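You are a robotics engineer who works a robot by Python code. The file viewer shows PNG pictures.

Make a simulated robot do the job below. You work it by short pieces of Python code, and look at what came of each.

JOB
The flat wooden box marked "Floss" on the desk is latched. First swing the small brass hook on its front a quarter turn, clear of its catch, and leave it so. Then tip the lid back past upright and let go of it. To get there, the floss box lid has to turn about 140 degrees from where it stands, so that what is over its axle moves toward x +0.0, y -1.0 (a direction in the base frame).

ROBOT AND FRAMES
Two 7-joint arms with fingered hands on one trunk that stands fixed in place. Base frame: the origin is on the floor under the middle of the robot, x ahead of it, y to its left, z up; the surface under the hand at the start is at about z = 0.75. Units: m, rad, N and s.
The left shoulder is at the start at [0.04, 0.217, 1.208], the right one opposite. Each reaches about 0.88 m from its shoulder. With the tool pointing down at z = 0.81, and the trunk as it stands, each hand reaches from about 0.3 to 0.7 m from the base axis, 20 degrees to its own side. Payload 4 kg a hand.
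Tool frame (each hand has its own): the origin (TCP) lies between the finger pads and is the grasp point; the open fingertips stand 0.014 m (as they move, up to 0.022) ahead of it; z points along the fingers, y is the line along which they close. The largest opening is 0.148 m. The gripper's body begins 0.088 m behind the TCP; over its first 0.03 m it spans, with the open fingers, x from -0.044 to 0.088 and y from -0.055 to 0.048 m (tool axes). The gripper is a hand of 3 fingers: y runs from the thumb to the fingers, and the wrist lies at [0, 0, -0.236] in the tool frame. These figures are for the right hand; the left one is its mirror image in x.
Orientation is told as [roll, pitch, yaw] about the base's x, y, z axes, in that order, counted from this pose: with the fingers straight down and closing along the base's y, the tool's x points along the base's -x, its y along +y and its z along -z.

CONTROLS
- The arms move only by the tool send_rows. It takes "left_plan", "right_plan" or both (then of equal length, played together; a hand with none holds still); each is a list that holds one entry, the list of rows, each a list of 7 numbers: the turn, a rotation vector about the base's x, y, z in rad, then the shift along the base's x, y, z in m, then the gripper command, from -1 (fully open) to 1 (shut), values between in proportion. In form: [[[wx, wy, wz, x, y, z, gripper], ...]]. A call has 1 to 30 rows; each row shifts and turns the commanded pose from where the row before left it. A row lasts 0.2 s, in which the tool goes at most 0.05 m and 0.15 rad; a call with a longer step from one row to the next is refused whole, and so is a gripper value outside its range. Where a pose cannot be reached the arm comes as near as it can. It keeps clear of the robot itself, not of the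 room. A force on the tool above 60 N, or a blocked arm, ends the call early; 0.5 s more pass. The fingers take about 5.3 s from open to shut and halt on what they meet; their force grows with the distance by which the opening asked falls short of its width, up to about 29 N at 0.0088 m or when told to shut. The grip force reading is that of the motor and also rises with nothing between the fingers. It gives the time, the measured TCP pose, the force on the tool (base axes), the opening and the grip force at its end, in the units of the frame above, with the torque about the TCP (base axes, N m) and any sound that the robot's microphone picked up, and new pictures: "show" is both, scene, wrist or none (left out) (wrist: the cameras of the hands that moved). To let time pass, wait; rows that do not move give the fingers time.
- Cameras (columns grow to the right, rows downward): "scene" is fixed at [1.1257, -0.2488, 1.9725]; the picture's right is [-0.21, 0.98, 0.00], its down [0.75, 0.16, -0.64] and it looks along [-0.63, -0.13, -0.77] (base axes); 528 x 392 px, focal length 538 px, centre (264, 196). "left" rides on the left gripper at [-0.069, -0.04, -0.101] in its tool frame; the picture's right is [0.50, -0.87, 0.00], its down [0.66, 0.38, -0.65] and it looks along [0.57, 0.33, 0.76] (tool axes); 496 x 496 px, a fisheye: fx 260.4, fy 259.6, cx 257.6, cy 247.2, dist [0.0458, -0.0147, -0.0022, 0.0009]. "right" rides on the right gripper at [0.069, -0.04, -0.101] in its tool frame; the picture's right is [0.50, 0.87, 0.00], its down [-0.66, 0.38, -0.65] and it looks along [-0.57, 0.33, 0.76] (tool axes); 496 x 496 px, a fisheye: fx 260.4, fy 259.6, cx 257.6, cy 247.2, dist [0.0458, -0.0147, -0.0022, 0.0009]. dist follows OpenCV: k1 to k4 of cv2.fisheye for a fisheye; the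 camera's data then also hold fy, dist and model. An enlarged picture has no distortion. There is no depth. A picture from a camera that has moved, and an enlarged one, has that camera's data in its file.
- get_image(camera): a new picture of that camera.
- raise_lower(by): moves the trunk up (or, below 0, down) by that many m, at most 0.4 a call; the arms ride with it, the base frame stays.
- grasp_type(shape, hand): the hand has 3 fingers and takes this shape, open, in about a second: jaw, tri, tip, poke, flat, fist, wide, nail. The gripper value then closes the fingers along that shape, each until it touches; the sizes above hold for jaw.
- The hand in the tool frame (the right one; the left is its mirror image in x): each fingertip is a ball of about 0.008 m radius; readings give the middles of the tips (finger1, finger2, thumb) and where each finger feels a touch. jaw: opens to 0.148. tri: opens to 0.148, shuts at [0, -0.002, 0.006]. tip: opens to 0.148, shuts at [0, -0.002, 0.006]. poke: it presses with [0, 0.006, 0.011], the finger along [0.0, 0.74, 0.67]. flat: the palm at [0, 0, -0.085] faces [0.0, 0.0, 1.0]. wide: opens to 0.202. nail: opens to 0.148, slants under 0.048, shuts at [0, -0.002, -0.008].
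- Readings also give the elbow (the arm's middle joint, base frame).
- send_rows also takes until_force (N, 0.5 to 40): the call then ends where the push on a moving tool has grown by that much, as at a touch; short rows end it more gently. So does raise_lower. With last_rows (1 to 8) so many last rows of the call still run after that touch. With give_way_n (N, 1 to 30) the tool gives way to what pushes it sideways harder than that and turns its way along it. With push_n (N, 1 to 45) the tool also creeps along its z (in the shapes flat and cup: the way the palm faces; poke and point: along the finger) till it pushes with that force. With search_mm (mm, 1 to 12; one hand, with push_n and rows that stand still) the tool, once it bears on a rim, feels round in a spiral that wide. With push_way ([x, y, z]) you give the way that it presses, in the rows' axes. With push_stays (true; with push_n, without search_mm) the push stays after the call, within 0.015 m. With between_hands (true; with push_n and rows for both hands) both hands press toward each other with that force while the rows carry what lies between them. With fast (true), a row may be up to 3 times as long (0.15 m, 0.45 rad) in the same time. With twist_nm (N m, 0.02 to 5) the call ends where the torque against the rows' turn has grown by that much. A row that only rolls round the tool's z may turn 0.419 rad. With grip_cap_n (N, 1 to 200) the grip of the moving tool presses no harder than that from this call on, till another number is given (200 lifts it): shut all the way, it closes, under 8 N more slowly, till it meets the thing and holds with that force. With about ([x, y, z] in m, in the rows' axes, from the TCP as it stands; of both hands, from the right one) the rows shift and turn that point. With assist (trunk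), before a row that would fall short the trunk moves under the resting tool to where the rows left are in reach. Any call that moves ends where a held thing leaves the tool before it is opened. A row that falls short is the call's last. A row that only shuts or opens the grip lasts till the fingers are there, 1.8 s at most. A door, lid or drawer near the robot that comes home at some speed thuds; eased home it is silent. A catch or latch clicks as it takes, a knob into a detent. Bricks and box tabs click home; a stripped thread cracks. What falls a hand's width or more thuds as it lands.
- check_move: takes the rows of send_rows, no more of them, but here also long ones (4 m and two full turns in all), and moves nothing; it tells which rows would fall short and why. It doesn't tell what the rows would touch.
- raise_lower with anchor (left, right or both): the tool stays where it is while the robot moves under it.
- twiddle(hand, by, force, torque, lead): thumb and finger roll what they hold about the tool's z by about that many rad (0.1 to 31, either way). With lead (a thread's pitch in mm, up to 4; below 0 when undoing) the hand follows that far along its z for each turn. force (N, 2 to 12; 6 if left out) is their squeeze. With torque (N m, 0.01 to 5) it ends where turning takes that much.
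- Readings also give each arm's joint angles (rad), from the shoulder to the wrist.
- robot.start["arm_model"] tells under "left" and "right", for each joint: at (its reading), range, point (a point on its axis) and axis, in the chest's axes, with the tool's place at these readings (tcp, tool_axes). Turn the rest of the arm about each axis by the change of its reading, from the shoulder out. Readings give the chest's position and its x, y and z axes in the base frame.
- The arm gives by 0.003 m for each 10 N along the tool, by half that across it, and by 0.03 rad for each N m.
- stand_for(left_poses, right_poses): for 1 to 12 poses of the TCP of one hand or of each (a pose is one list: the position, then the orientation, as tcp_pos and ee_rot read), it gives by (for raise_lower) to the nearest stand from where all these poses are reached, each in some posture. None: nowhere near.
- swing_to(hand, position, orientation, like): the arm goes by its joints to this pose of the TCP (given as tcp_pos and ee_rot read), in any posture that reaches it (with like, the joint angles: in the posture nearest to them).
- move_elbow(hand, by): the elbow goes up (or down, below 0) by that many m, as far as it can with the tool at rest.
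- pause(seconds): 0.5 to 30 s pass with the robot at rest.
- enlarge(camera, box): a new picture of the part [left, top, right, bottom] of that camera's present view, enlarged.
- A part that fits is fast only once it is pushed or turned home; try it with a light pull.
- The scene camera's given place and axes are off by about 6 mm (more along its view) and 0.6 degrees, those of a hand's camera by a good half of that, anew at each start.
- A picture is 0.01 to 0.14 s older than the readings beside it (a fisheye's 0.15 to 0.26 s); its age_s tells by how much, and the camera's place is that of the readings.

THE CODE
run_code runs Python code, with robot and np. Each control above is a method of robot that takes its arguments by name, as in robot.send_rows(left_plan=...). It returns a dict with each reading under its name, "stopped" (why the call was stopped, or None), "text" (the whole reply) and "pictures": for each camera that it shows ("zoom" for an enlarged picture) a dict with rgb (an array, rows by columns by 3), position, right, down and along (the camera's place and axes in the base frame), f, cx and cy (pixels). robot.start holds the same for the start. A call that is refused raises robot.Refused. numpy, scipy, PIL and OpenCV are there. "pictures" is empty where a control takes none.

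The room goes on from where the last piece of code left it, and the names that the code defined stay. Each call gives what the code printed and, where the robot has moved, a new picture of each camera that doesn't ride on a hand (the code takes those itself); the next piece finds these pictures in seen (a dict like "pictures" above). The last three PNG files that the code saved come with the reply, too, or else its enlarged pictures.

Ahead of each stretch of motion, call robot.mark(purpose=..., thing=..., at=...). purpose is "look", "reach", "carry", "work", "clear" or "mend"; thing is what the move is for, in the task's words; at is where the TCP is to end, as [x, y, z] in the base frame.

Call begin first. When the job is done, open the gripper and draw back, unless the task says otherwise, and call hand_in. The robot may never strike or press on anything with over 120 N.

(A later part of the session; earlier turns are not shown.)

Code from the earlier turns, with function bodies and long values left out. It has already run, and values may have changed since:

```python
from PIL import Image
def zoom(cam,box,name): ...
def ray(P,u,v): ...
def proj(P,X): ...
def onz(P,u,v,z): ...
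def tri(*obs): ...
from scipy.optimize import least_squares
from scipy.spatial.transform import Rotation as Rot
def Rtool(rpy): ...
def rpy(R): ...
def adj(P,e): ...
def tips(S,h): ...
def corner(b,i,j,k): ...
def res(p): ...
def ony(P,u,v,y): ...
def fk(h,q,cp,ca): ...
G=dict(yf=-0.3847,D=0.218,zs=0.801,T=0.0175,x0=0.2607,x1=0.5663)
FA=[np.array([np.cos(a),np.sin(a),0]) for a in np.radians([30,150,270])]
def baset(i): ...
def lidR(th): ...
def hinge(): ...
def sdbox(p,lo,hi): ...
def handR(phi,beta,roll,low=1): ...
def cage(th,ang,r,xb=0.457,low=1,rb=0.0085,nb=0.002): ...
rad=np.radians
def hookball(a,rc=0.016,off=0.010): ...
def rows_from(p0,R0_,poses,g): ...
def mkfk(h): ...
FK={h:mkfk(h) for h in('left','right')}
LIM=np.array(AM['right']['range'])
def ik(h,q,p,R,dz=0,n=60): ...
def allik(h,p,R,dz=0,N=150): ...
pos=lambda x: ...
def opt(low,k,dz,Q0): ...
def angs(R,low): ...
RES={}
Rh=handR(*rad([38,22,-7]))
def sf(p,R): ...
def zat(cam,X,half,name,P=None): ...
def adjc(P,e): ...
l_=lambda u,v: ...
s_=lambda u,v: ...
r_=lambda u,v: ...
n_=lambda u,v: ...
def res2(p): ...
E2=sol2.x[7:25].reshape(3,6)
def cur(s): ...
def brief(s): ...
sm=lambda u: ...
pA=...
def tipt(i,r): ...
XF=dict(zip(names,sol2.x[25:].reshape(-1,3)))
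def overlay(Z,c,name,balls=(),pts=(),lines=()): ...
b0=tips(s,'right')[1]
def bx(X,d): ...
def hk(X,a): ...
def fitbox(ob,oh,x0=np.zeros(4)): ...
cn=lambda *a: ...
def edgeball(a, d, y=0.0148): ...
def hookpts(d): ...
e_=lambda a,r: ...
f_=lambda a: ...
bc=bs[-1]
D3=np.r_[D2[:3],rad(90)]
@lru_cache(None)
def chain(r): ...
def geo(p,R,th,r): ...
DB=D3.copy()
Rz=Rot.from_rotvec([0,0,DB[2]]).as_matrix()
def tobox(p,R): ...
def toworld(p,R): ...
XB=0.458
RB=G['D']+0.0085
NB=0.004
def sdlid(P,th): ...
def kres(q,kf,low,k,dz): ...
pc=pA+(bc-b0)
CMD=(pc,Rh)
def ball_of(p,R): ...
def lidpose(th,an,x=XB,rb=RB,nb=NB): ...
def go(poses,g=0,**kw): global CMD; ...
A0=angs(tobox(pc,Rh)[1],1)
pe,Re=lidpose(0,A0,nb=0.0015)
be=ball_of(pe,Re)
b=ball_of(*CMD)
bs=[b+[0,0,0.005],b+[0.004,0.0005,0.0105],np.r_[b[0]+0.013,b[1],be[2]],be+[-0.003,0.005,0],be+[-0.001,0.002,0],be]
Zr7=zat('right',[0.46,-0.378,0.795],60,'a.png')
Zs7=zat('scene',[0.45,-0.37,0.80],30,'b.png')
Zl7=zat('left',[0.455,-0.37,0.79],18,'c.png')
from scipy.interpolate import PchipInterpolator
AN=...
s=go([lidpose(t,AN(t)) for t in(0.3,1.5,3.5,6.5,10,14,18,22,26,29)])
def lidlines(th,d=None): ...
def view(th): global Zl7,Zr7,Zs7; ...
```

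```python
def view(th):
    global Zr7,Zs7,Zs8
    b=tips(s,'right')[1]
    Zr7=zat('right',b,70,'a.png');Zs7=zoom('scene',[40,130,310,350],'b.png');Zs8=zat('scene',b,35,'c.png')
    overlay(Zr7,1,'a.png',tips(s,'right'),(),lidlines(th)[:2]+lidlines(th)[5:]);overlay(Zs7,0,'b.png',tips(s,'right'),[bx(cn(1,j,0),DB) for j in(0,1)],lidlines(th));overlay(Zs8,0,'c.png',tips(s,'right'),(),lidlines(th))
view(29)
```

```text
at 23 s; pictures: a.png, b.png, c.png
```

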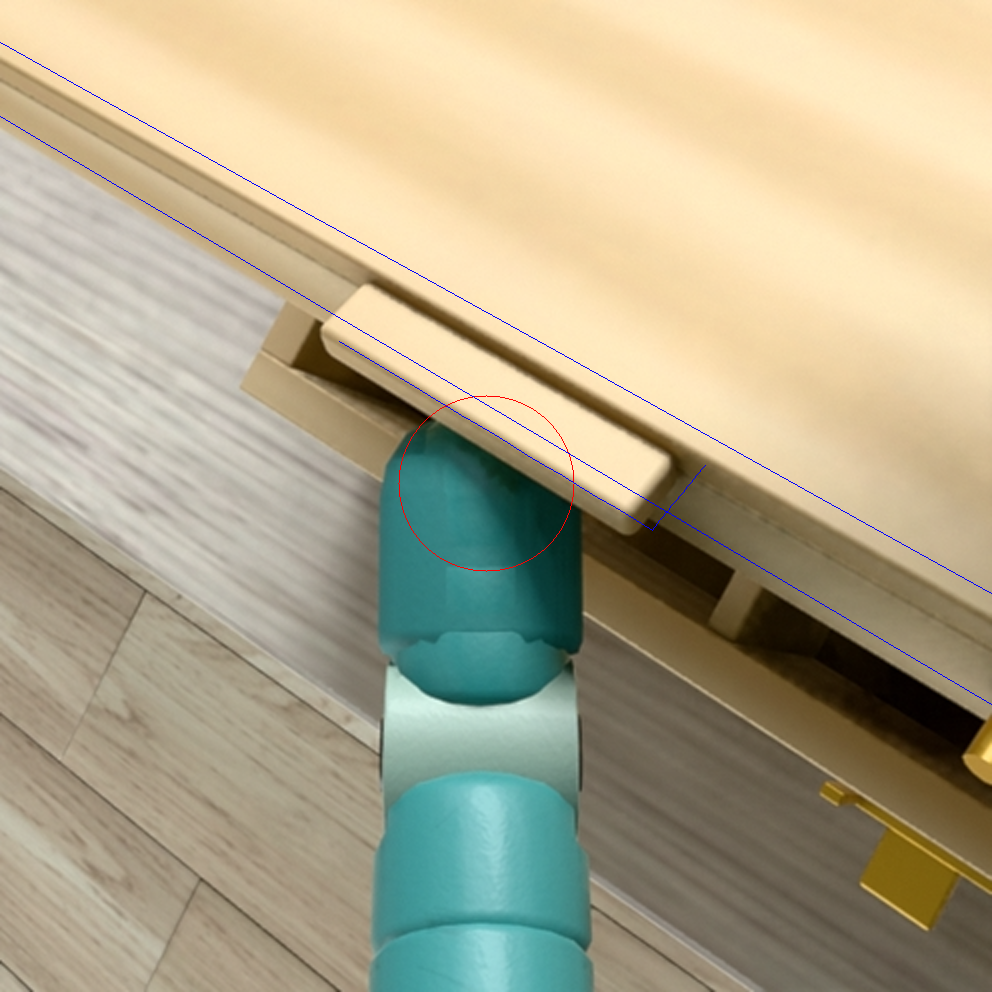

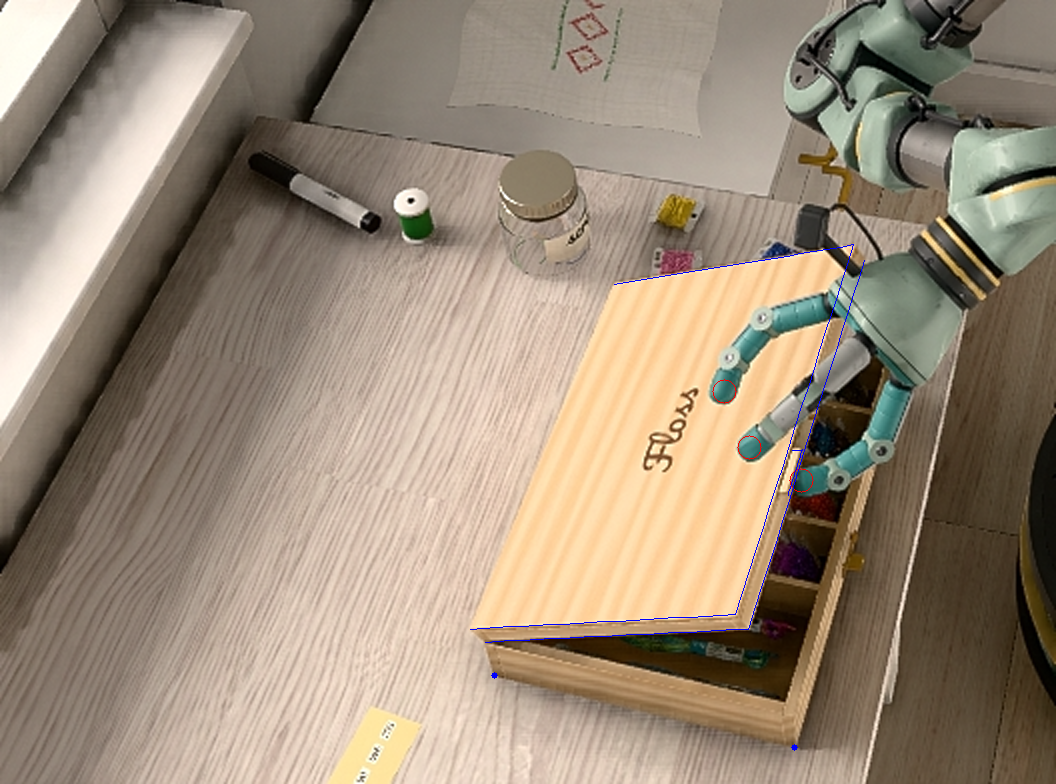

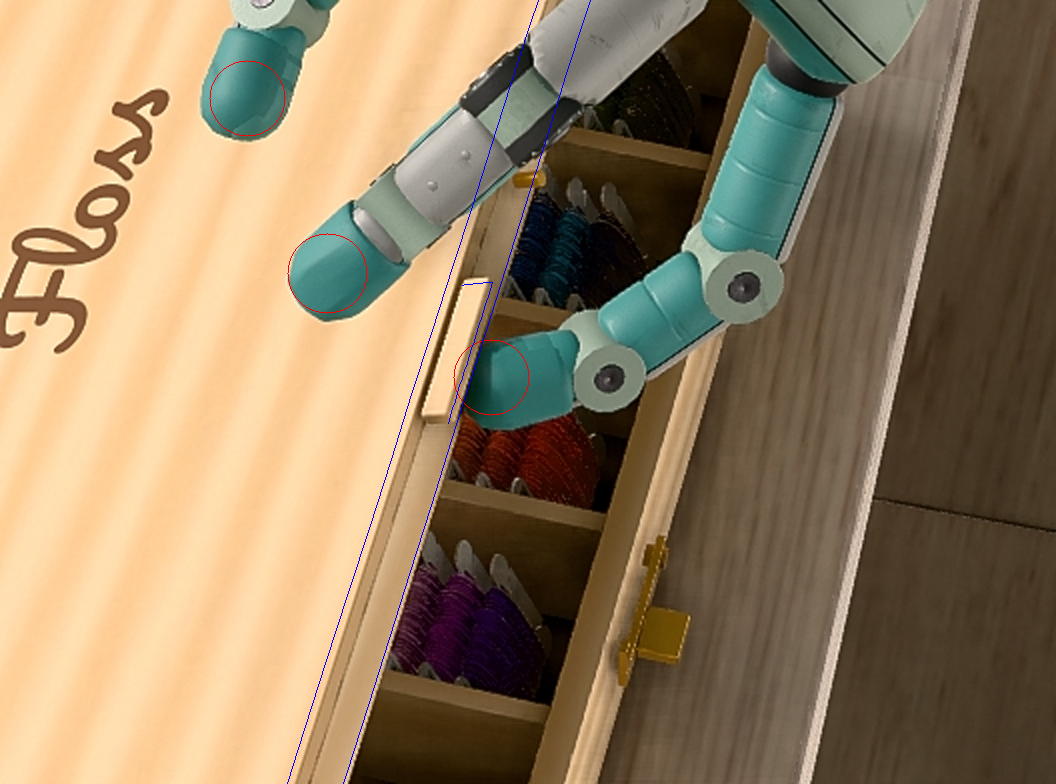

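```python
s=go([lidpose(t,AN(t)) for t in(31,35,39,43,47,51,55,59,63,67,71,74.5,77)])
view(77)
```

```text
stopped None t 26.3
t: 26.3
right_tcp_pos: [0.4371, -0.5919, 1.0321]
right_ee_rot: [-0.934, -0.23, 0.733]
right_contact_force: [0.5, -0.3, 0.6]
right_wrist_torque: [-0.02, 0.02, 0.05]
right_gripper_width: 0.0747
right_gripper_force: 0.1
right_shape: jaw
right_fingertips: [[0.0391, 0.0224, 0.0047], [-0.0397, 0.0228, 0.0063], [0.0005, -0.0455, 0.0062]]
right_touch: [[0.0479, 0.0388, -0.0518], [-0.0345, 0.0197, 0.0097], -]
right_joint angles: [0.234, 0.639, 0.581, 2.204, 2.653, 2.201, -0.182]
right_elbow: [0.1299, -0.45, 0.9367]
right joints allow a turn about the tool's z of: [6.109, -3.142]
trunk travel left (down, up): [-0.378, 0.127]
chest position: [0.0049, -0.0029, 1.2068]
tips [[ 0.4059 -0.6071  1.0029]
 [ 0.4639 -0.5564  1.0197]
 [ 0.4526 -0.6211  1.064 ]]
cmd [ 0.4365 -0.5926  1.0325]
at 26 s; pictures: scene, a.png, b.png, c.png
```

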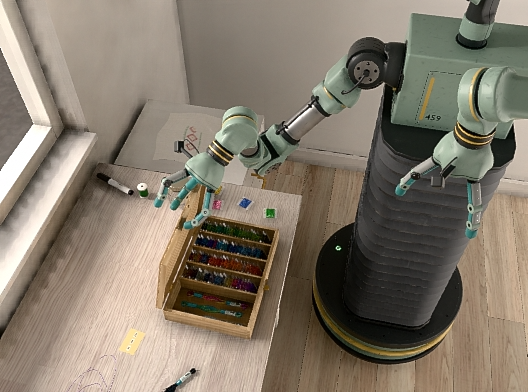

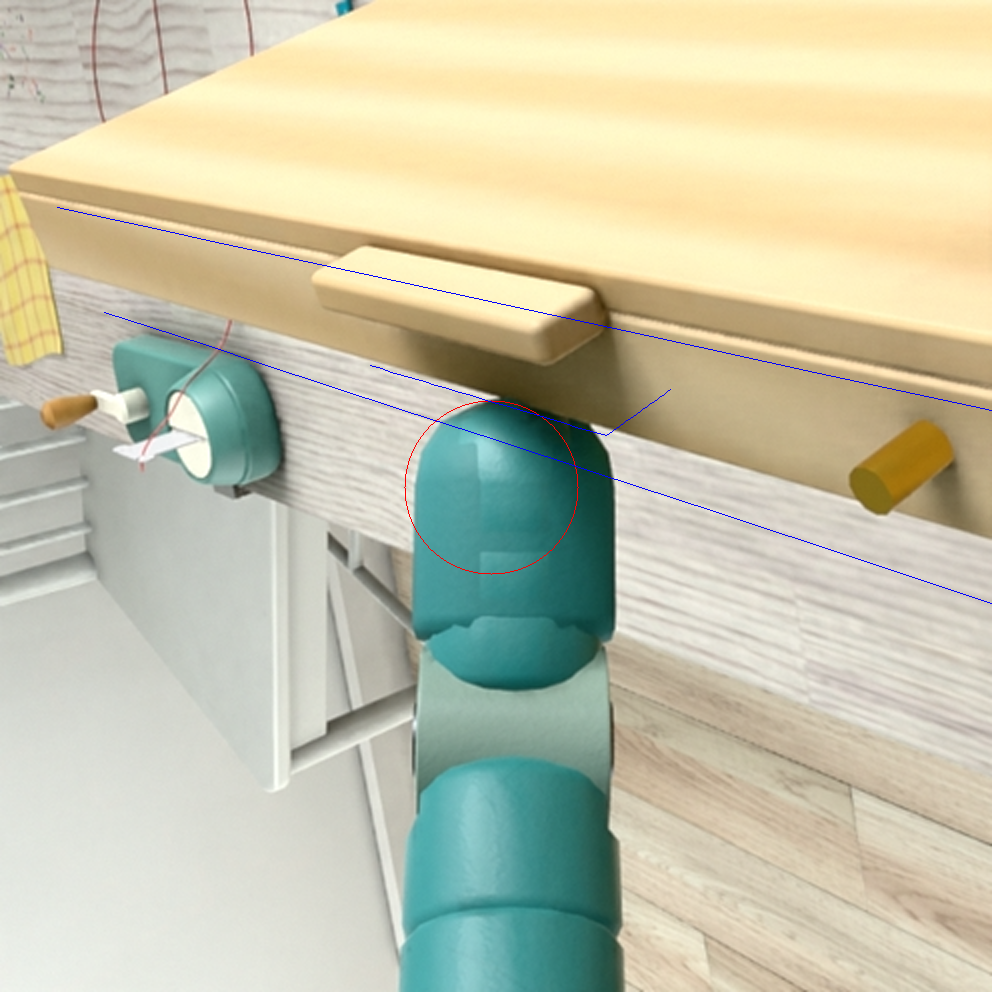

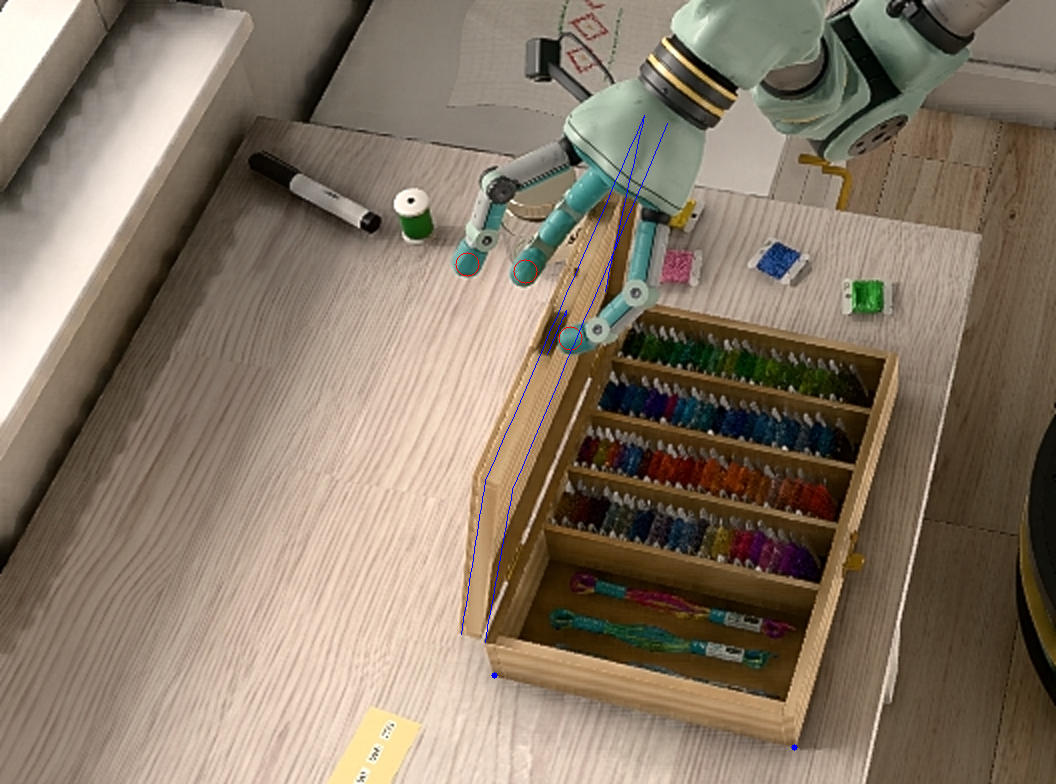

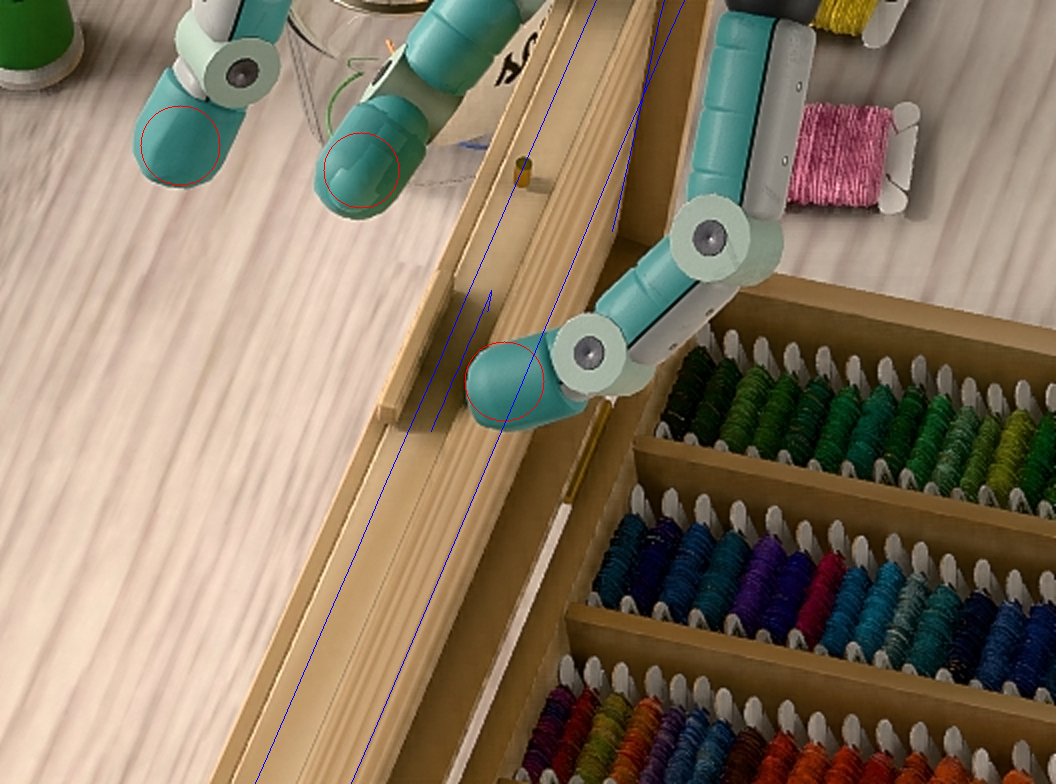

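```python
S4=s
lo=[(1,Zr7,XF['lip near out bot'],547,366,5),(1,Zr7,XF['lip near out top'],540,322,5),(1,Zr7,XF['lip far out top'],311,277,5),(1,Zr7,XF['pin end'],871,492,5),(1,Zr7,cn(1,0,1),10,168,4),
(0,Zs8,XF['pin end'],523,165,1.5),(0,Zs8,XF['lip far out top'],378,406,1.5),(0,Zs7,cn(1,0,1),473,477,1),(0,Zs7,cn(1,1,1),464,631,1)]
def lidpt(X,th,dy): H=hinge()+[0,dy,0];return H+lidR(th)@(X-H)
so=least_squares(lambda v:np.concatenate([(proj(adjc(Z,E2[c]),bx(lidpt(X,*v),DB))-[u/2,w/2])/sg for c,Z,X,u,w,sg in lo]),[1.37,0]);print(np.degrees(so.x[0]),so.x[1],so.fun.round(1))
TH,DY=so.x
def tolid(X,th):  # world -> lid coordinates (x, r, n) as in the closed box
    Xb=tobox(X,np.eye(3))[0];H=hinge()+[0,DY,0];return lidR(th).T@(Xb-H)+[0,DY,0]
p,R=cur(s)
for v in([0.0479,0.0388,-0.0518],[-0.0345,0.0197,0.0097]):print('touch',tolid(p+R@np.array(v),TH))
def geow(pw,Rw,th,r=0.045):
    p,R=tobox(pw,Rw);H=hinge()+[0,DY,0];return geo(H+lidR(th).T@(p-H),lidR(th).T@R,0,r)
tp,sd,palm,Pf=geow(*CMD,TH);print(tp,sd.min(1),sd.argmin(1),palm);print((Pf[0]-hinge())[::2])
Zh=zoom('scene',[160,225,225,325],'a.png');Zh2=zoom('left',[370,0,496,150],'b.png');R9=robot.get_image(camera='right')['pictures']['right'];Image.fromarray(R9['rgb']).save('c.png')
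```

```text
78.14303515334402 -0.0030146909778058484 [ 0.6 -0.6  0.5  0.3  0.9 -0.4  0.2 -0.6  1.8 -0.4  0.4 -0.6  0.4 -0.4
  0.2 -1.3 -3.6 -0.1]
touch [0.355  0.221  0.0174]
touch [0.4584 0.2224 0.0016]
[[ 0.4033  0.1966  0.0444]
 [ 0.458   0.2247 -0.0035]
 [ 0.4493  0.255   0.0678]] [ 0.0017 -0.0009  0.0513] [12  0  0] 0.03275034883635565
[[0.4033 0.1966 0.0444]
 [0.3936 0.1986 0.0424]
 [0.384  0.2006 0.0403]
 [0.3759 0.2056 0.0373]
 [0.3682 0.2112 0.0339]
 [0.3604 0.2167 0.0306]
 [0.3549 0.2237 0.027 ]
 [0.3526 0.2327 0.0229]
 [0.3504 0.2416 0.0189]
 [0.3481 0.2506 0.0148]
 [0.3459 0.2595 0.0107]]
at 26 s; pictures: a.png, b.png, c.png
```

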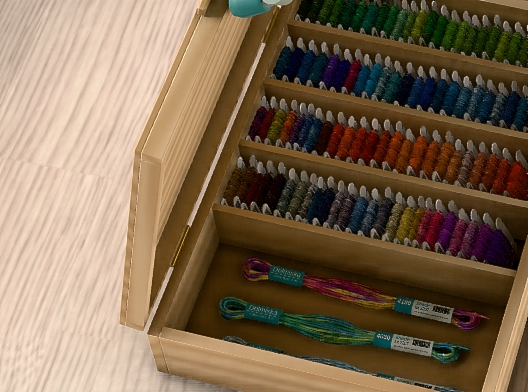

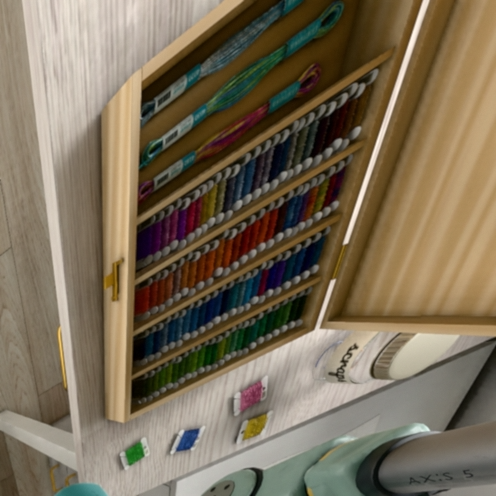

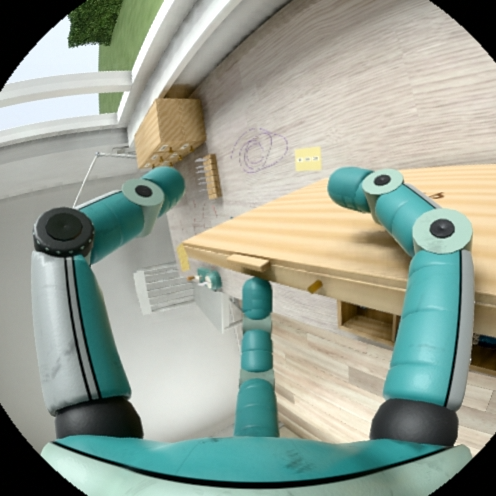

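```python
rS=np.r_[0.0085,np.full(5,0.0095),np.linspace(0.0095,0.0112,6),np.full(10,0.0112)]
def lp(th,an,ball):
    R=handR(*rad(an));H=hinge()+[0,DY,0];return toworld(H+lidR(rad(th))@(np.array(ball)-[0,DY,0])-R@tipt(1,0.045),R)
qn=np.array(s['right_joint angles'])
def kres(q,kf,low,k,dz):
    ty,t,r,x=kf;pw,Rw,pts,J=FK['right'](q,dz);o=[]
    if ty=='0':return 30*(q-qn),pw,Rw
    o+=list(3*pos(LIM[:,0]+0.3-q))+list(3*pos(q-LIM[:,1]+0.3))+[3*pos(abs(q[5])-2.3),4*pos(0.9-q[3]),20*pos(pts[3][1]+0.30),20*pos(0.885-pts[3][2])]
    tp,sd,palm,Pf=geow(pw,Rw,rad(t))
    o+=[1000*(sd[k].min()),500*pos(tp[k,1]-0.197),3000*pos(0.03-tp[k,2]),500*pos(tp[low,1]-0.216),100*pos(0.195-tp[low,1]),1000*pos(tp[low,2]+0.0125),300*(tp[k,0]-x),500*pos(0.015-palm),500*pos(0.004-sd[low].min()),100*pos(sd[low].min()-0.007),500*pos(0.012-sd[2].min())]
    return np.array(o),pw,Rw
KF=[('0',78,0,0)]+[('s',t,.045,x) for t,x in((86,.395),(93,.355),(102,.318),(115,.315),(128,.315),(140,.315),(155,.315))]
q=qn;Q0=[qn]
for kf in KF[1:]:
    q,e,_=ik('right',q,*lp(kf[1],[40,kf[1]-45,33],[kf[3]+0.05,0.205,-0.013]));Q0.append(q)
c,Q=opt(1,0,0,Q0);print(c);KEY=[]
for q,kf in zip(Q,KF):
    pw,Rw,pts,_=FK['right'](q)
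    if kf[0]=='0':pw,Rw=CMD
    tp,sd,palm,Pf=geow(pw,Rw,rad(kf[1]));an=angs(Rz.T@Rw,1);KEY.append(np.r_[an,tp[1]])
    print(kf[1],q.round(2),an.round(),round(np.linalg.norm(pts[5]-pts[1]),3),tp[0].round(3),tp[1].round(3),tp[2].round(3),sd.min(1).round(3),sd.argmin(1),round(palm,3),pts[3].round(2),pts[5].round(2))
PK=PchipInterpolator([k[1] for k in KF],np.array(KEY))
P2=lambda t:lp(t,PK(t)[:3],PK(t)[3:])
for t in list(range(80,104,2))+list(range(105,156,5)):
    tp,sd,palm,_=geow(*P2(t),rad(t));print(t,sd.min(1).round(4),round(palm,3),P2(t)[0])
print(robot.check_move(right_plan=[rows_from(*CMD,[P2(t) for t in range(80,156,3)],0)])['text'])
```

```text
1.2557259411125745
78 [ 0.23  0.64  0.58  2.2   2.65  2.2  -0.18] [41. 50. 38.] 0.353 [0.403 0.196 0.045] [ 0.458  0.225 -0.003] [0.449 0.255 0.068] [ 0.001 -0.002  0.051] [12  0  0] 0.033 [ 0.13 -0.45  0.94] [ 0.28 -0.47  1.17]
86 [ 0.22  0.67  0.54  2.13  2.6   2.16 -0.41] [36. 47. 24.] 0.371 [0.395 0.197 0.046] [ 0.446  0.197 -0.012] [0.453 0.25  0.045] [-0.     0.004  0.029] [12  0  0] 0.029 [ 0.12 -0.45  0.94] [ 0.3  -0.48  1.16]
93 [ 0.2   0.68  0.72  2.11  2.63  2.32 -0.59] [34. 54. 23.] 0.378 [0.355 0.197 0.046] [ 0.407  0.195 -0.012] [0.415 0.247 0.045] [-0.     0.004  0.031] [11  0  0] 0.031 [ 0.12 -0.46  0.95] [ 0.26 -0.52  1.18]
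102 [ 0.21  0.68  0.95  2.01  2.69  2.43 -0.81] [35. 62. 23.] 0.403 [0.318 0.197 0.047] [ 0.369  0.194 -0.012] [0.377 0.248 0.043] [-0.     0.004  0.031] [12  0  0] 0.029 [ 0.11 -0.46  0.95] [ 0.22 -0.58  1.18]
115 [ 0.34  0.71  1.1   1.71  2.7   2.46 -1.  ] [38. 74. 23.] 0.473 [0.315 0.197 0.048] [ 0.364  0.194 -0.012] [0.372 0.25  0.042] [-0.     0.004  0.031] [13  0  0] 0.025 [ 0.14 -0.47  0.97] [ 0.2  -0.66  1.17]
128 [ 0.49  0.8   1.2   1.31  2.66  2.44 -1.12] [39. 86. 23.] 0.549 [0.315 0.197 0.049] [ 0.363  0.195 -0.012] [0.371 0.251 0.041] [-0.     0.004  0.032] [13  0  0] 0.024 [ 0.16 -0.5   1.  ] [ 0.19 -0.74  1.14]
140 [ 0.65  0.89  1.47  0.91  2.58  2.28 -1.24] [47. 95. 24.] 0.605 [0.315 0.197 0.053] [ 0.358  0.197 -0.012] [0.364 0.256 0.038] [-0.     0.004  0.035] [15  0  0] 0.02 [ 0.17 -0.52  1.04] [ 0.16 -0.8   1.08]
155 [ 0.78  0.85  1.96  0.89  2.46  2.01 -1.23] [58. 79. 51.] 0.607 [0.315 0.191 0.054] [ 0.355  0.195 -0.013] [0.341 0.26  0.028] [-0.     0.004  0.034] [15  0  0] 0.023 [ 0.19 -0.51  1.04] [ 0.13 -0.78  0.99]
80 [ 0.0012 -0.002   0.0444] 0.03 [ 0.4375 -0.5982  1.0284]
82 [0.001  0.001  0.0374] 0.028 [ 0.4368 -0.6033  1.0245]
84 [0.0003 0.0032 0.0318] 0.028 [ 0.4344 -0.6086  1.0217]
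86 [-0.      0.004   0.0289] 0.029 [ 0.4303 -0.6146  1.0206]
88 [0.0001 0.004  0.028 ] 0.03 [ 0.422  -0.6214  1.02  ]
90 [0.0001 0.004  0.0279] 0.031 [ 0.4092 -0.6286  1.0187]
92 [-0.      0.004   0.0313] 0.031 [ 0.396  -0.6359  1.0171]
94 [0.     0.004  0.0312] 0.031 [ 0.3853 -0.6431  1.0157]
96 [0.0001 0.004  0.0311] 0.031 [ 0.3744 -0.6502  1.0142]
98 [0.0001 0.004  0.031 ] 0.03 [ 0.364  -0.6573  1.0125]
100 [0.    0.004 0.031] 0.03 [ 0.3558 -0.6645  1.0106]
102 [-0.     0.004  0.031] 0.029 [ 0.3516 -0.6717  1.0084]
105 [-0.0001  0.004   0.031 ] 0.028 [ 0.3494 -0.6825  1.0046]
110 [-0.0002  0.004   0.0312] 0.027 [ 0.3469 -0.7002  0.9972]
115 [-0.      0.004   0.0314] 0.025 [ 0.3453 -0.7172  0.9883]
120 [-0.0001  0.004   0.0316] 0.025 [ 0.3444 -0.7334  0.9776]
125 [-0.0001  0.004   0.0317] 0.024 [ 0.3435 -0.7487  0.9656]
130 [0.0001 0.004  0.0322] 0.024 [ 0.3423 -0.763   0.9527]
135 [0.0001 0.004  0.0332] 0.021 [ 0.3394 -0.7765  0.9381]
140 [-0.      0.004   0.0345] 0.02 [ 0.3369 -0.7887  0.9234]
145 [-0.0024  0.004   0.0356] 0.021 [ 0.3341 -0.7987  0.9081]
150 [-0.0014  0.0041  0.0356] 0.024 [ 0.3301 -0.8054  0.8909]
155 [-0.      0.0042  0.034 ] 0.023 [ 0.3271 -0.8097  0.8724]
every row is in reach
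right fingertips at the last pose, as now bent (base frame): [[0.311, -0.801, 0.831], [0.353, -0.777, 0.894], [0.334, -0.853, 0.883]]
at 26 s; pictures: scene
```

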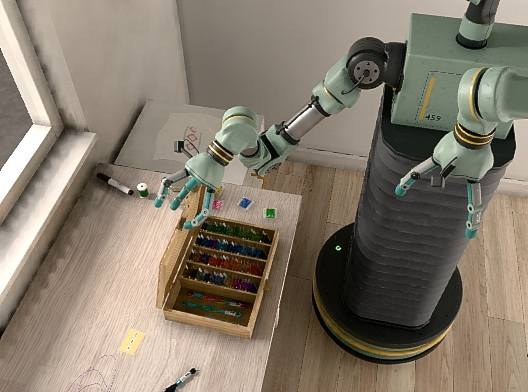

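```python
Zw=zoom('scene',[0,90,200,300],'a.png');Zw2=zoom('right',[60,20,280,200],'b.png')
for t in(120,130,140,150):
    p,R=P2(t);c=chain(0.045);print(t,'cam',p+R@[0.069,-0.04,-0.101],'ymin fingers',[ (p+(c[:,:1]*FA[i]+c[:,1:]*np.array([0,0,1]))@R.T)[:,1].min().round(3) for i in range(3)])
```

```text
120 cam [ 0.2553 -0.7902  1.0512] ymin fingers [np.float64(-0.744), np.float64(-0.692), np.float64(-0.772)]
130 cam [ 0.2513 -0.8312  1.0128] ymin fingers [np.float64(-0.769), np.float64(-0.723), np.float64(-0.811)]
140 cam [ 0.2384 -0.8618  0.962 ] ymin fingers [np.float64(-0.792), np.float64(-0.758), np.float64(-0.844)]
150 cam [ 0.2173 -0.8634  0.9124] ymin fingers [np.float64(-0.8), np.float64(-0.77), np.float64(-0.861)]
at 26 s; pictures: a.png, b.png
```

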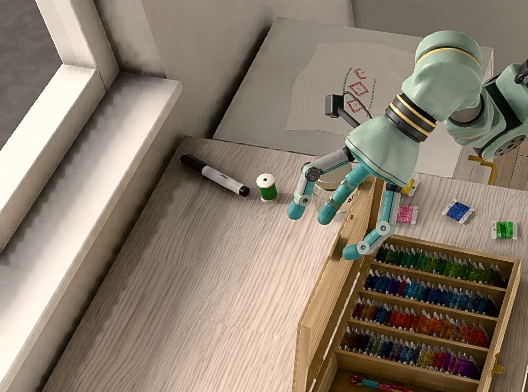

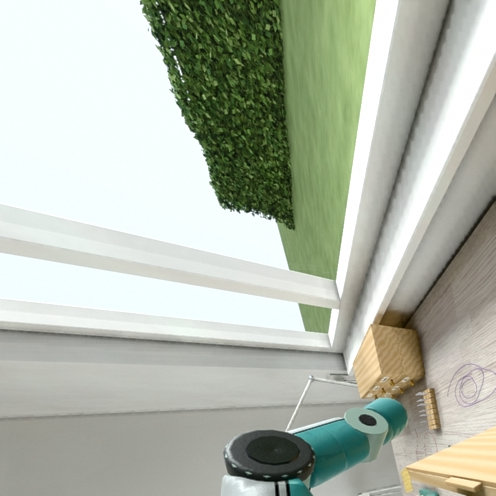

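```python
def yz(a,b):
    (o1,d1),(o2,d2)=ray(*a),ray(*b);t=np.linalg.solve(np.c_[d1[1:],-d2[1:]],(o2-o1)[1:]);return o1+t[0]*d1
sw,rw=adjc(Zw,E2[0]),adjc(Zw2,E2[1])
print('sill top front',yz((sw,181,83),(rw,495,48)),'sill bottom front',yz((sw,182,97),(rw,495,88)),'desk back',yz((sw,185,137),(rw,495,200)),onz(sw,185,137,0.748))
```

```text
sill top front [ 0.093  -0.9652  0.8686] sill bottom front [ 0.1103 -0.9595  0.8553] desk back [ 0.1108 -0.9779  0.7589] [ 0.1018 -0.9844  0.748 ]
at 26 s; pictures: none, as the robot has not moved
```

```python
KT=[78,80.5,86,93,102,115,128,140,147,155]
K2=np.array([KEY[0],np.r_[39.6,48.3,33.3,0.457,0.2215,-0.0105]]+KEY[1:7]+[np.r_[52,88,34,KEY[7][3:]],KEY[7]])
K2[3,3]+=0.008;K2[4:,3]+=0.018
PK=PchipInterpolator(KT,K2)
for t in list(np.arange(79,87,1.5))+[90,100,144,147,151]:
    tp,sd,palm,_=geow(*P2(t),rad(t));print(t,sd.min(1).round(4),round(palm,3))
robot.mark(purpose='work',thing='floss box lid',at=[float(x) for x in P2(140)[0]])
s=go([P2(t) for t in(79,80.5,82,84,86,88.5,91,94,97,100,104,108,112,115)])
view(115)
```

```text
79.0 [0.0004 0.0001 0.0483] 0.035
80.5 [0.0012 0.0024 0.0449] 0.037
82.0 [0.0024 0.0029 0.0414] 0.036
83.5 [0.002  0.0036 0.0357] 0.032
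85.0 [0.0004 0.0039 0.0305] 0.029
86.5 [0.     0.004  0.0286] 0.029
90 [0.     0.004  0.0275] 0.031
100 [0.    0.004 0.031] 0.03
144 [-0.0061  0.0041  0.0346] 0.005
147 [-0.0111  0.0042  0.0345] 0.007
151 [-0.0145  0.0042  0.0348] 0.007
stopped None t 29.7
t: 29.7
right_tcp_pos: [0.3631, -0.7167, 0.9876]
right_ee_rot: [-0.655, -0.303, 0.817]
right_contact_force: [0.0, -0.9, -0.2]
right_wrist_torque: [0.04, 0.04, 0.05]
right_gripper_width: 0.0744
right_gripper_force: 0.2
right_shape: jaw
right_fingertips: [[0.0391, 0.0224, 0.0047], [-0.0396, 0.0215, 0.0058], [0.0005, -0.0455, 0.0062]]
right_touch: [[0.046, 0.0368, -0.053], -, -]
right_joint angles: [0.417, 0.688, 1.077, 1.693, 2.625, 2.48, -1.049]
right_elbow: [0.1602, -0.4688, 0.9725]
right joints allow a turn about the tool's z of: [4.887, -2.094]
trunk travel left (down, up): [-0.378, 0.127]
chest position: [0.0043, -0.0029, 1.2062]
tips [[ 0.3302 -0.7299  0.9594]
 [ 0.3827 -0.676   0.9825]
 [ 0.3872 -0.7493  1.0092]]
cmd [ 0.3633 -0.7179  0.9883]
at 30 s; pictures: scene, a.png, b.png, c.png
```

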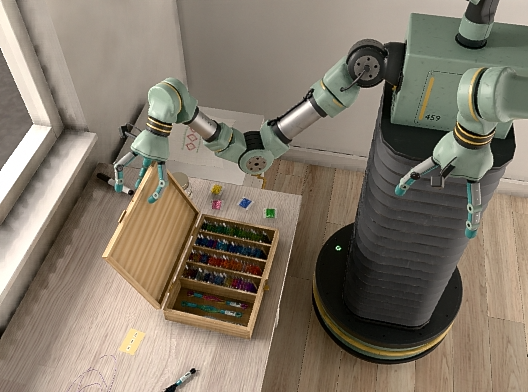

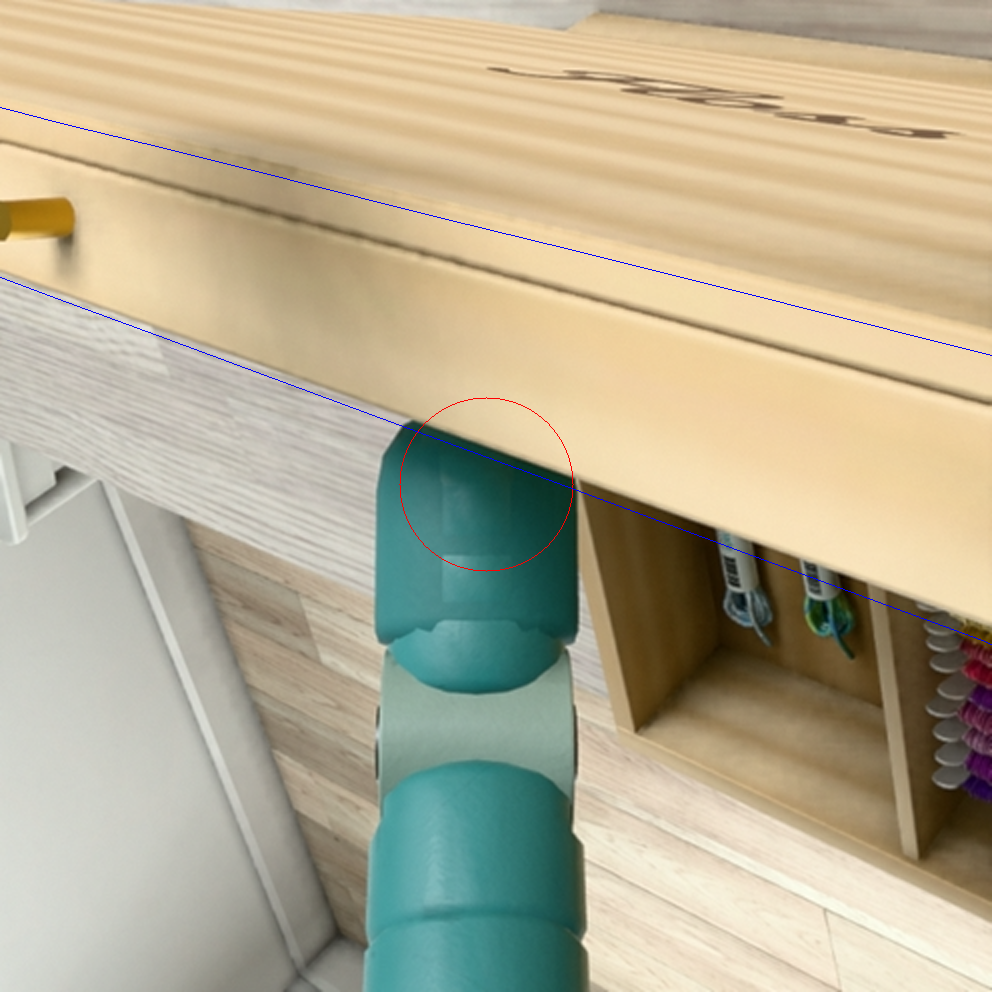

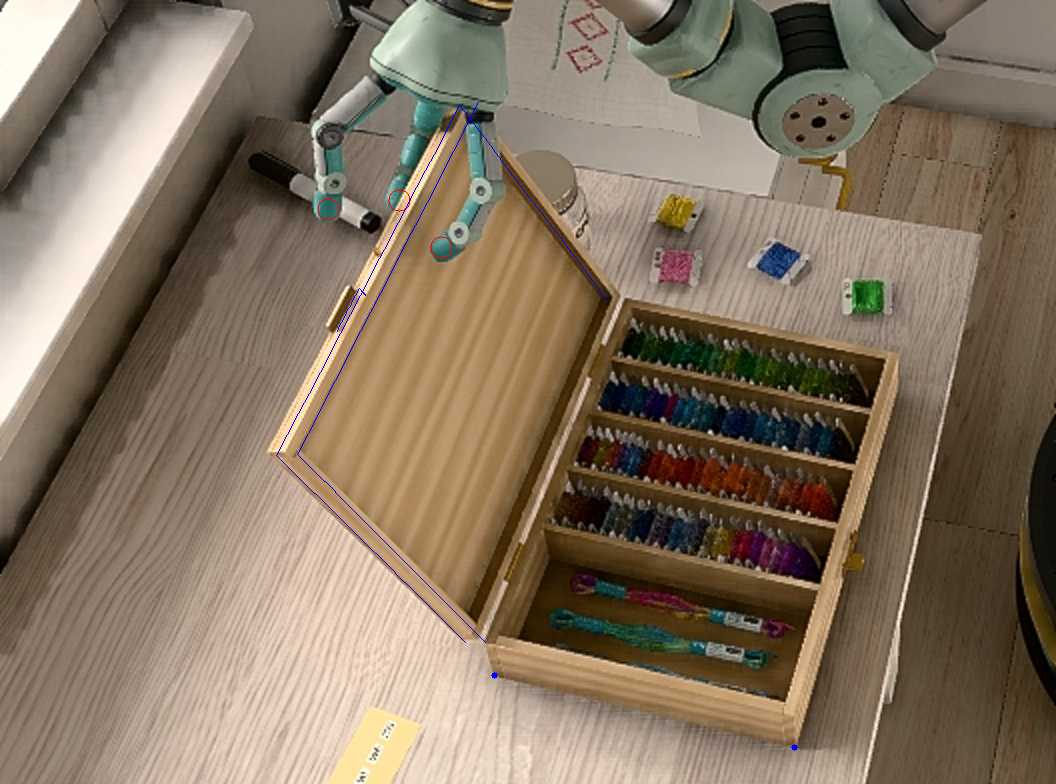

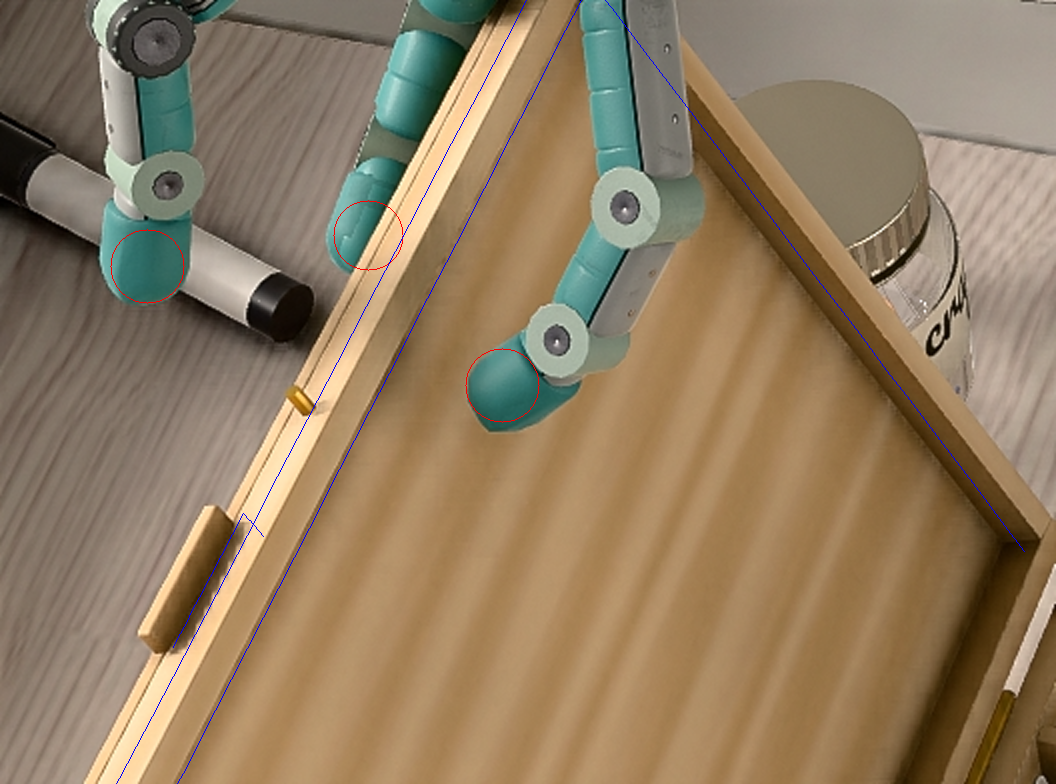

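```python
def lidlines(th,d=None):
    d=DB if d is None else d
    f=lambda x,r,n:bx(lidpt(hinge()+[x,r,n],rad(th),DY),d);D,T=G['D'],G['T'];a,b=G['x0'],G['x1']
    return [(f(a,D,0),f(b,D,0)),(f(a,D,T),f(b,D,T)),(f(b,0,T),f(b,D,T)),(f(a,0,0),f(a,D,0)),(f(b,0,0),f(b,D,0)),(f(.439,D+.0075,.012),f(.475,D+.0075,.012)),(f(.439,D,.012),f(.439,D+.0075,.012))]
s=go([P2(t) for t in(117,120,123,126,129,132,135,138,140)],until_force=2.5)
view(140)
```

```text
stopped None t 34.3
t: 34.3
right_tcp_pos: [0.3563, -0.7907, 0.9224]
right_ee_rot: [-0.486, -0.69, 0.741]
right_contact_force: [0.3, -1.7, 1.2]
right_wrist_torque: [0.03, 0.01, 0.17]
right_gripper_width: 0.0742
right_gripper_force: 0.1
right_shape: jaw
right_fingertips: [[0.0379, 0.0216, 0.0051], [-0.0396, 0.0215, 0.0058], [0.0005, -0.0455, 0.0062]]
right_touch: [[0.0433, 0.0354, -0.058], -, -]
right_joint angles: [0.752, 0.888, 1.484, 0.881, 2.473, 2.255, -1.279]
right_elbow: [0.1844, -0.5199, 1.0591]
right joints allow a turn about the tool's z of: [4.538, -1.92]
trunk travel left (down, up): [-0.378, 0.127]
chest position: [0.0046, -0.0036, 1.206]
tips [[ 0.3303 -0.7918  0.887 ]
 [ 0.375  -0.7515  0.9359]
 [ 0.3777 -0.8296  0.9342]]
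cmd [ 0.3549 -0.7894  0.9234]
at 34 s; pictures: scene, a.png, b.png, c.png
```

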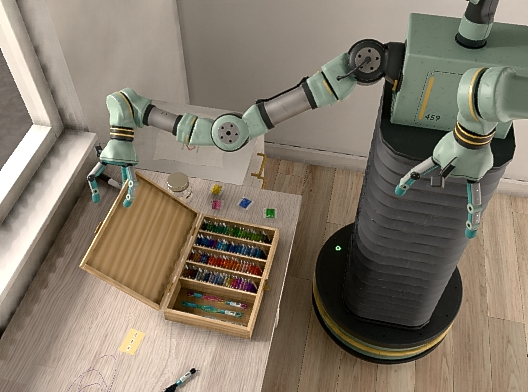

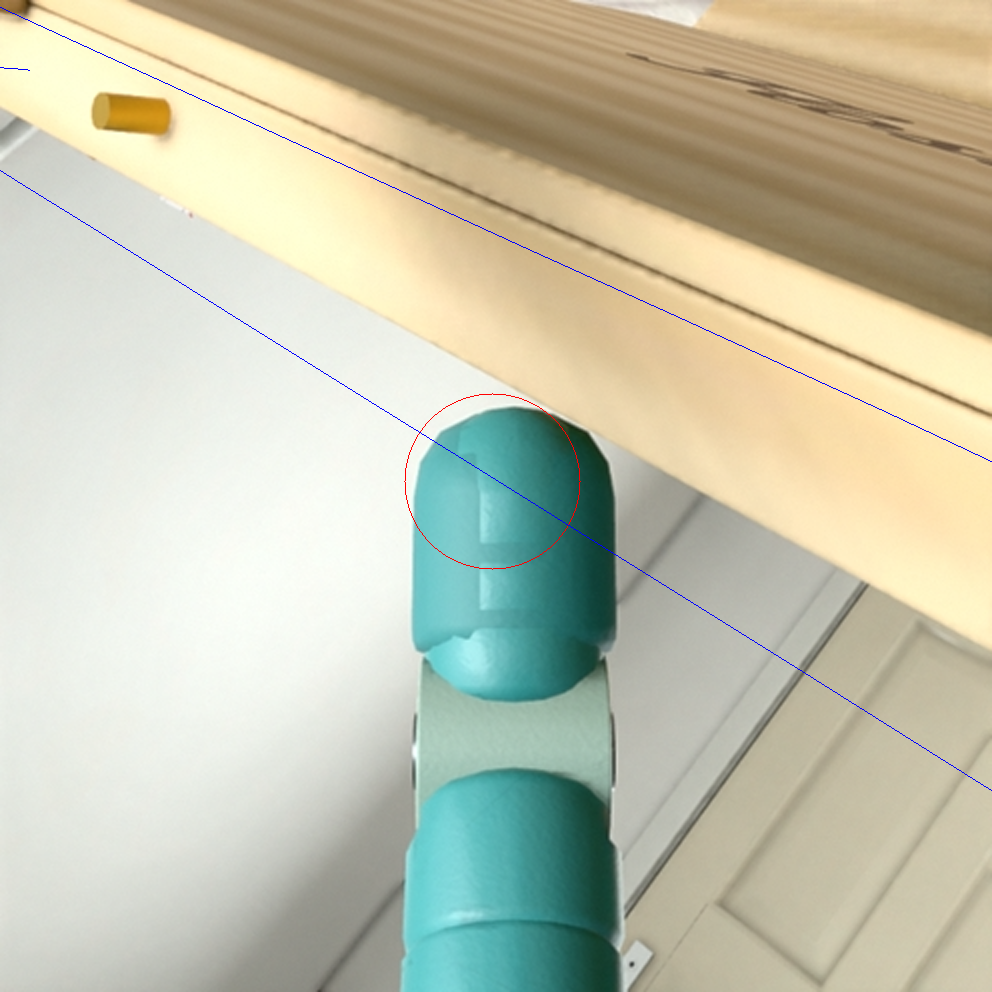

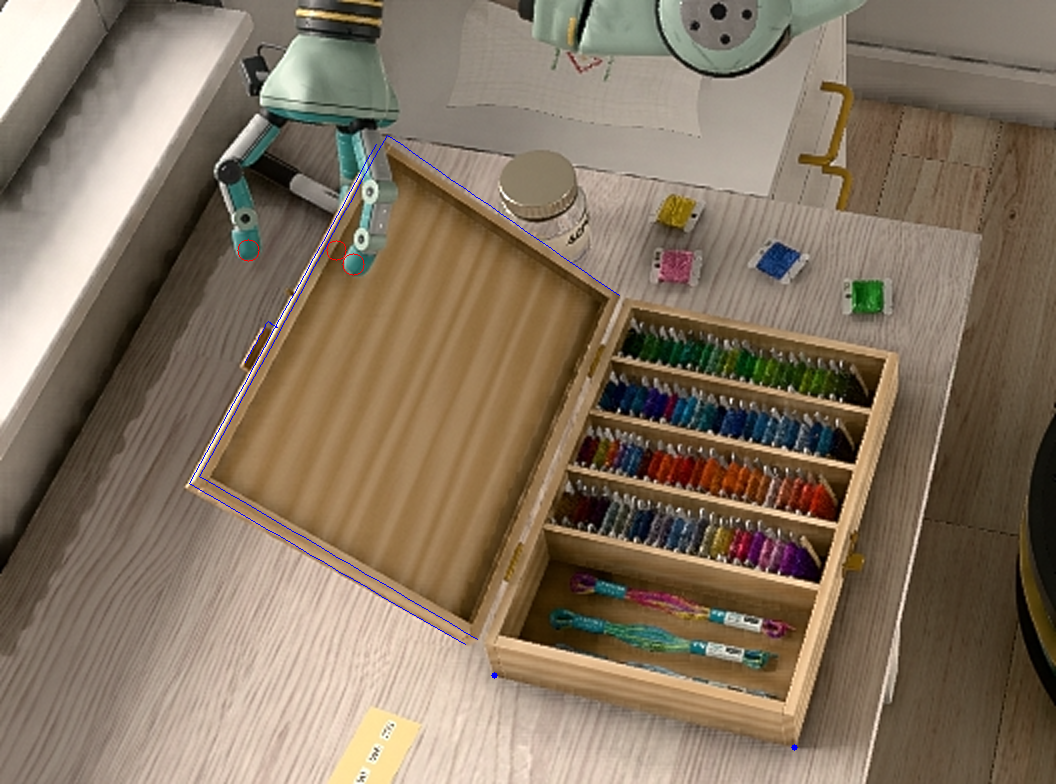

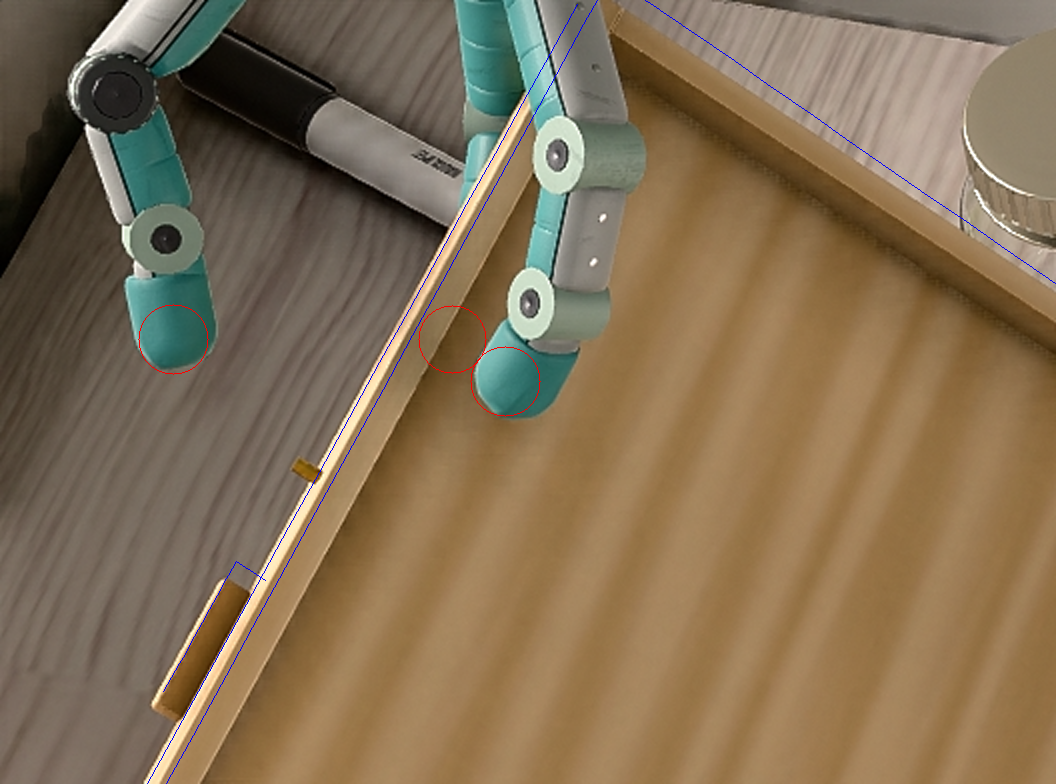

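```python
S5=s
s=robot.pause(seconds=1.0);brief(s)
lo=[(1,Zr7,XF['pin end'],100,111,5),(0,Zs8,XF['pin end'],296,464,1.5),(0,Zs8,XF['lip far out top'],151,704,1.5),(0,Zs8,XF['lip near out top'],221,579,1.5),(0,Zs7,cn(1,0,1),186,487,1)]
def fitlid(lo,t0):
    so=least_squares(lambda v:np.concatenate([(proj(adjc(Z,E2[c]),bx(lidpt(X,*v),DB))-[u/2,w/2])/sg for c,Z,X,u,w,sg in lo]),[rad(t0),0]);print(np.degrees(so.x[0]),so.x[1],so.fun.round(1));return so.x
TH,_=fitlid(lo,140)
p,R=cur(s);print('touch',tolid(p+R@np.array([0.0433,0.0354,-0.058]),TH),R@np.array([0.0433,0.0354,-0.058]))
tp,sd,palm,Pf=geow(p,R,TH);print(tp,sd.min(1),sd.argmin(1),palm);print((Pf[0]-hinge())[::2])
R9=robot.get_image(camera='right')['pictures']['right'];Image.fromarray(R9['rgb']).resize((992,992)).save('c.png')
Zh=zoom('right',[300,150,496,440],'a.png');Zh=zoom('scene',[85,130,175,215],'b.png')
```

```text
stopped None t 35.3
t: 35.3
right_tcp_pos: [0.3561, -0.7906, 0.9221]
right_ee_rot: [-0.486, -0.69, 0.741]
right_contact_force: [0.2, -2.6, 0.5]
right_mean force: [0.18, -2.03, 0.48]
right_wrist_torque: [-0.01, 0.04, 0.2]
right_gripper_width: 0.0746
right_gripper_force: 0.0
right_shape: jaw
right_fingertips: [[0.0396, 0.0226, 0.0057], [-0.0396, 0.0215, 0.0058], [0.0005, -0.0455, 0.0062]]
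right_touch: [[0.0423, 0.0341, -0.057], -, -]
right_joint angles: [0.75, 0.887, 1.484, 0.883, 2.475, 2.255, -1.279]
right_elbow: [0.1844, -0.5199, 1.0591]
trunk travel left (down, up): [-0.378, 0.127]
chest position: [0.0046, -0.0036, 1.206]
tips [[ 0.3292 -0.7917  0.8849]
 [ 0.3748 -0.7514  0.9356]
 [ 0.3775 -0.8295  0.9339]]
141.51489712638562 -0.0028597567830876292 [ 1.1  0.1 -0.3 -1.5 -0.2  0.6 -0.1  0.3  0.3 -0.2]
touch [0.2797 0.2178 0.018 ] [-0.0804  0.0056 -0.0008]
[[ 0.334   0.1987  0.0491]
 [ 0.3768  0.1965 -0.016 ]
 [ 0.3831  0.257   0.0327]] [-0.002   0.0075  0.033 ] [14  0  0] 0.012856024888975569
[[0.334  0.1987 0.0491]
 [0.3241 0.2004 0.0483]
 [0.3142 0.2021 0.0475]
 [0.3056 0.2058 0.0441]
 [0.2972 0.2098 0.0401]
 [0.2889 0.2139 0.0362]
 [0.2826 0.2188 0.0308]
 [0.2794 0.225  0.0236]
 [0.2762 0.2312 0.0163]
 [0.273  0.2374 0.009 ]
 [0.2698 0.2436 0.0017]]
at 35 s; pictures: scene, c.png, a.png, b.png
```

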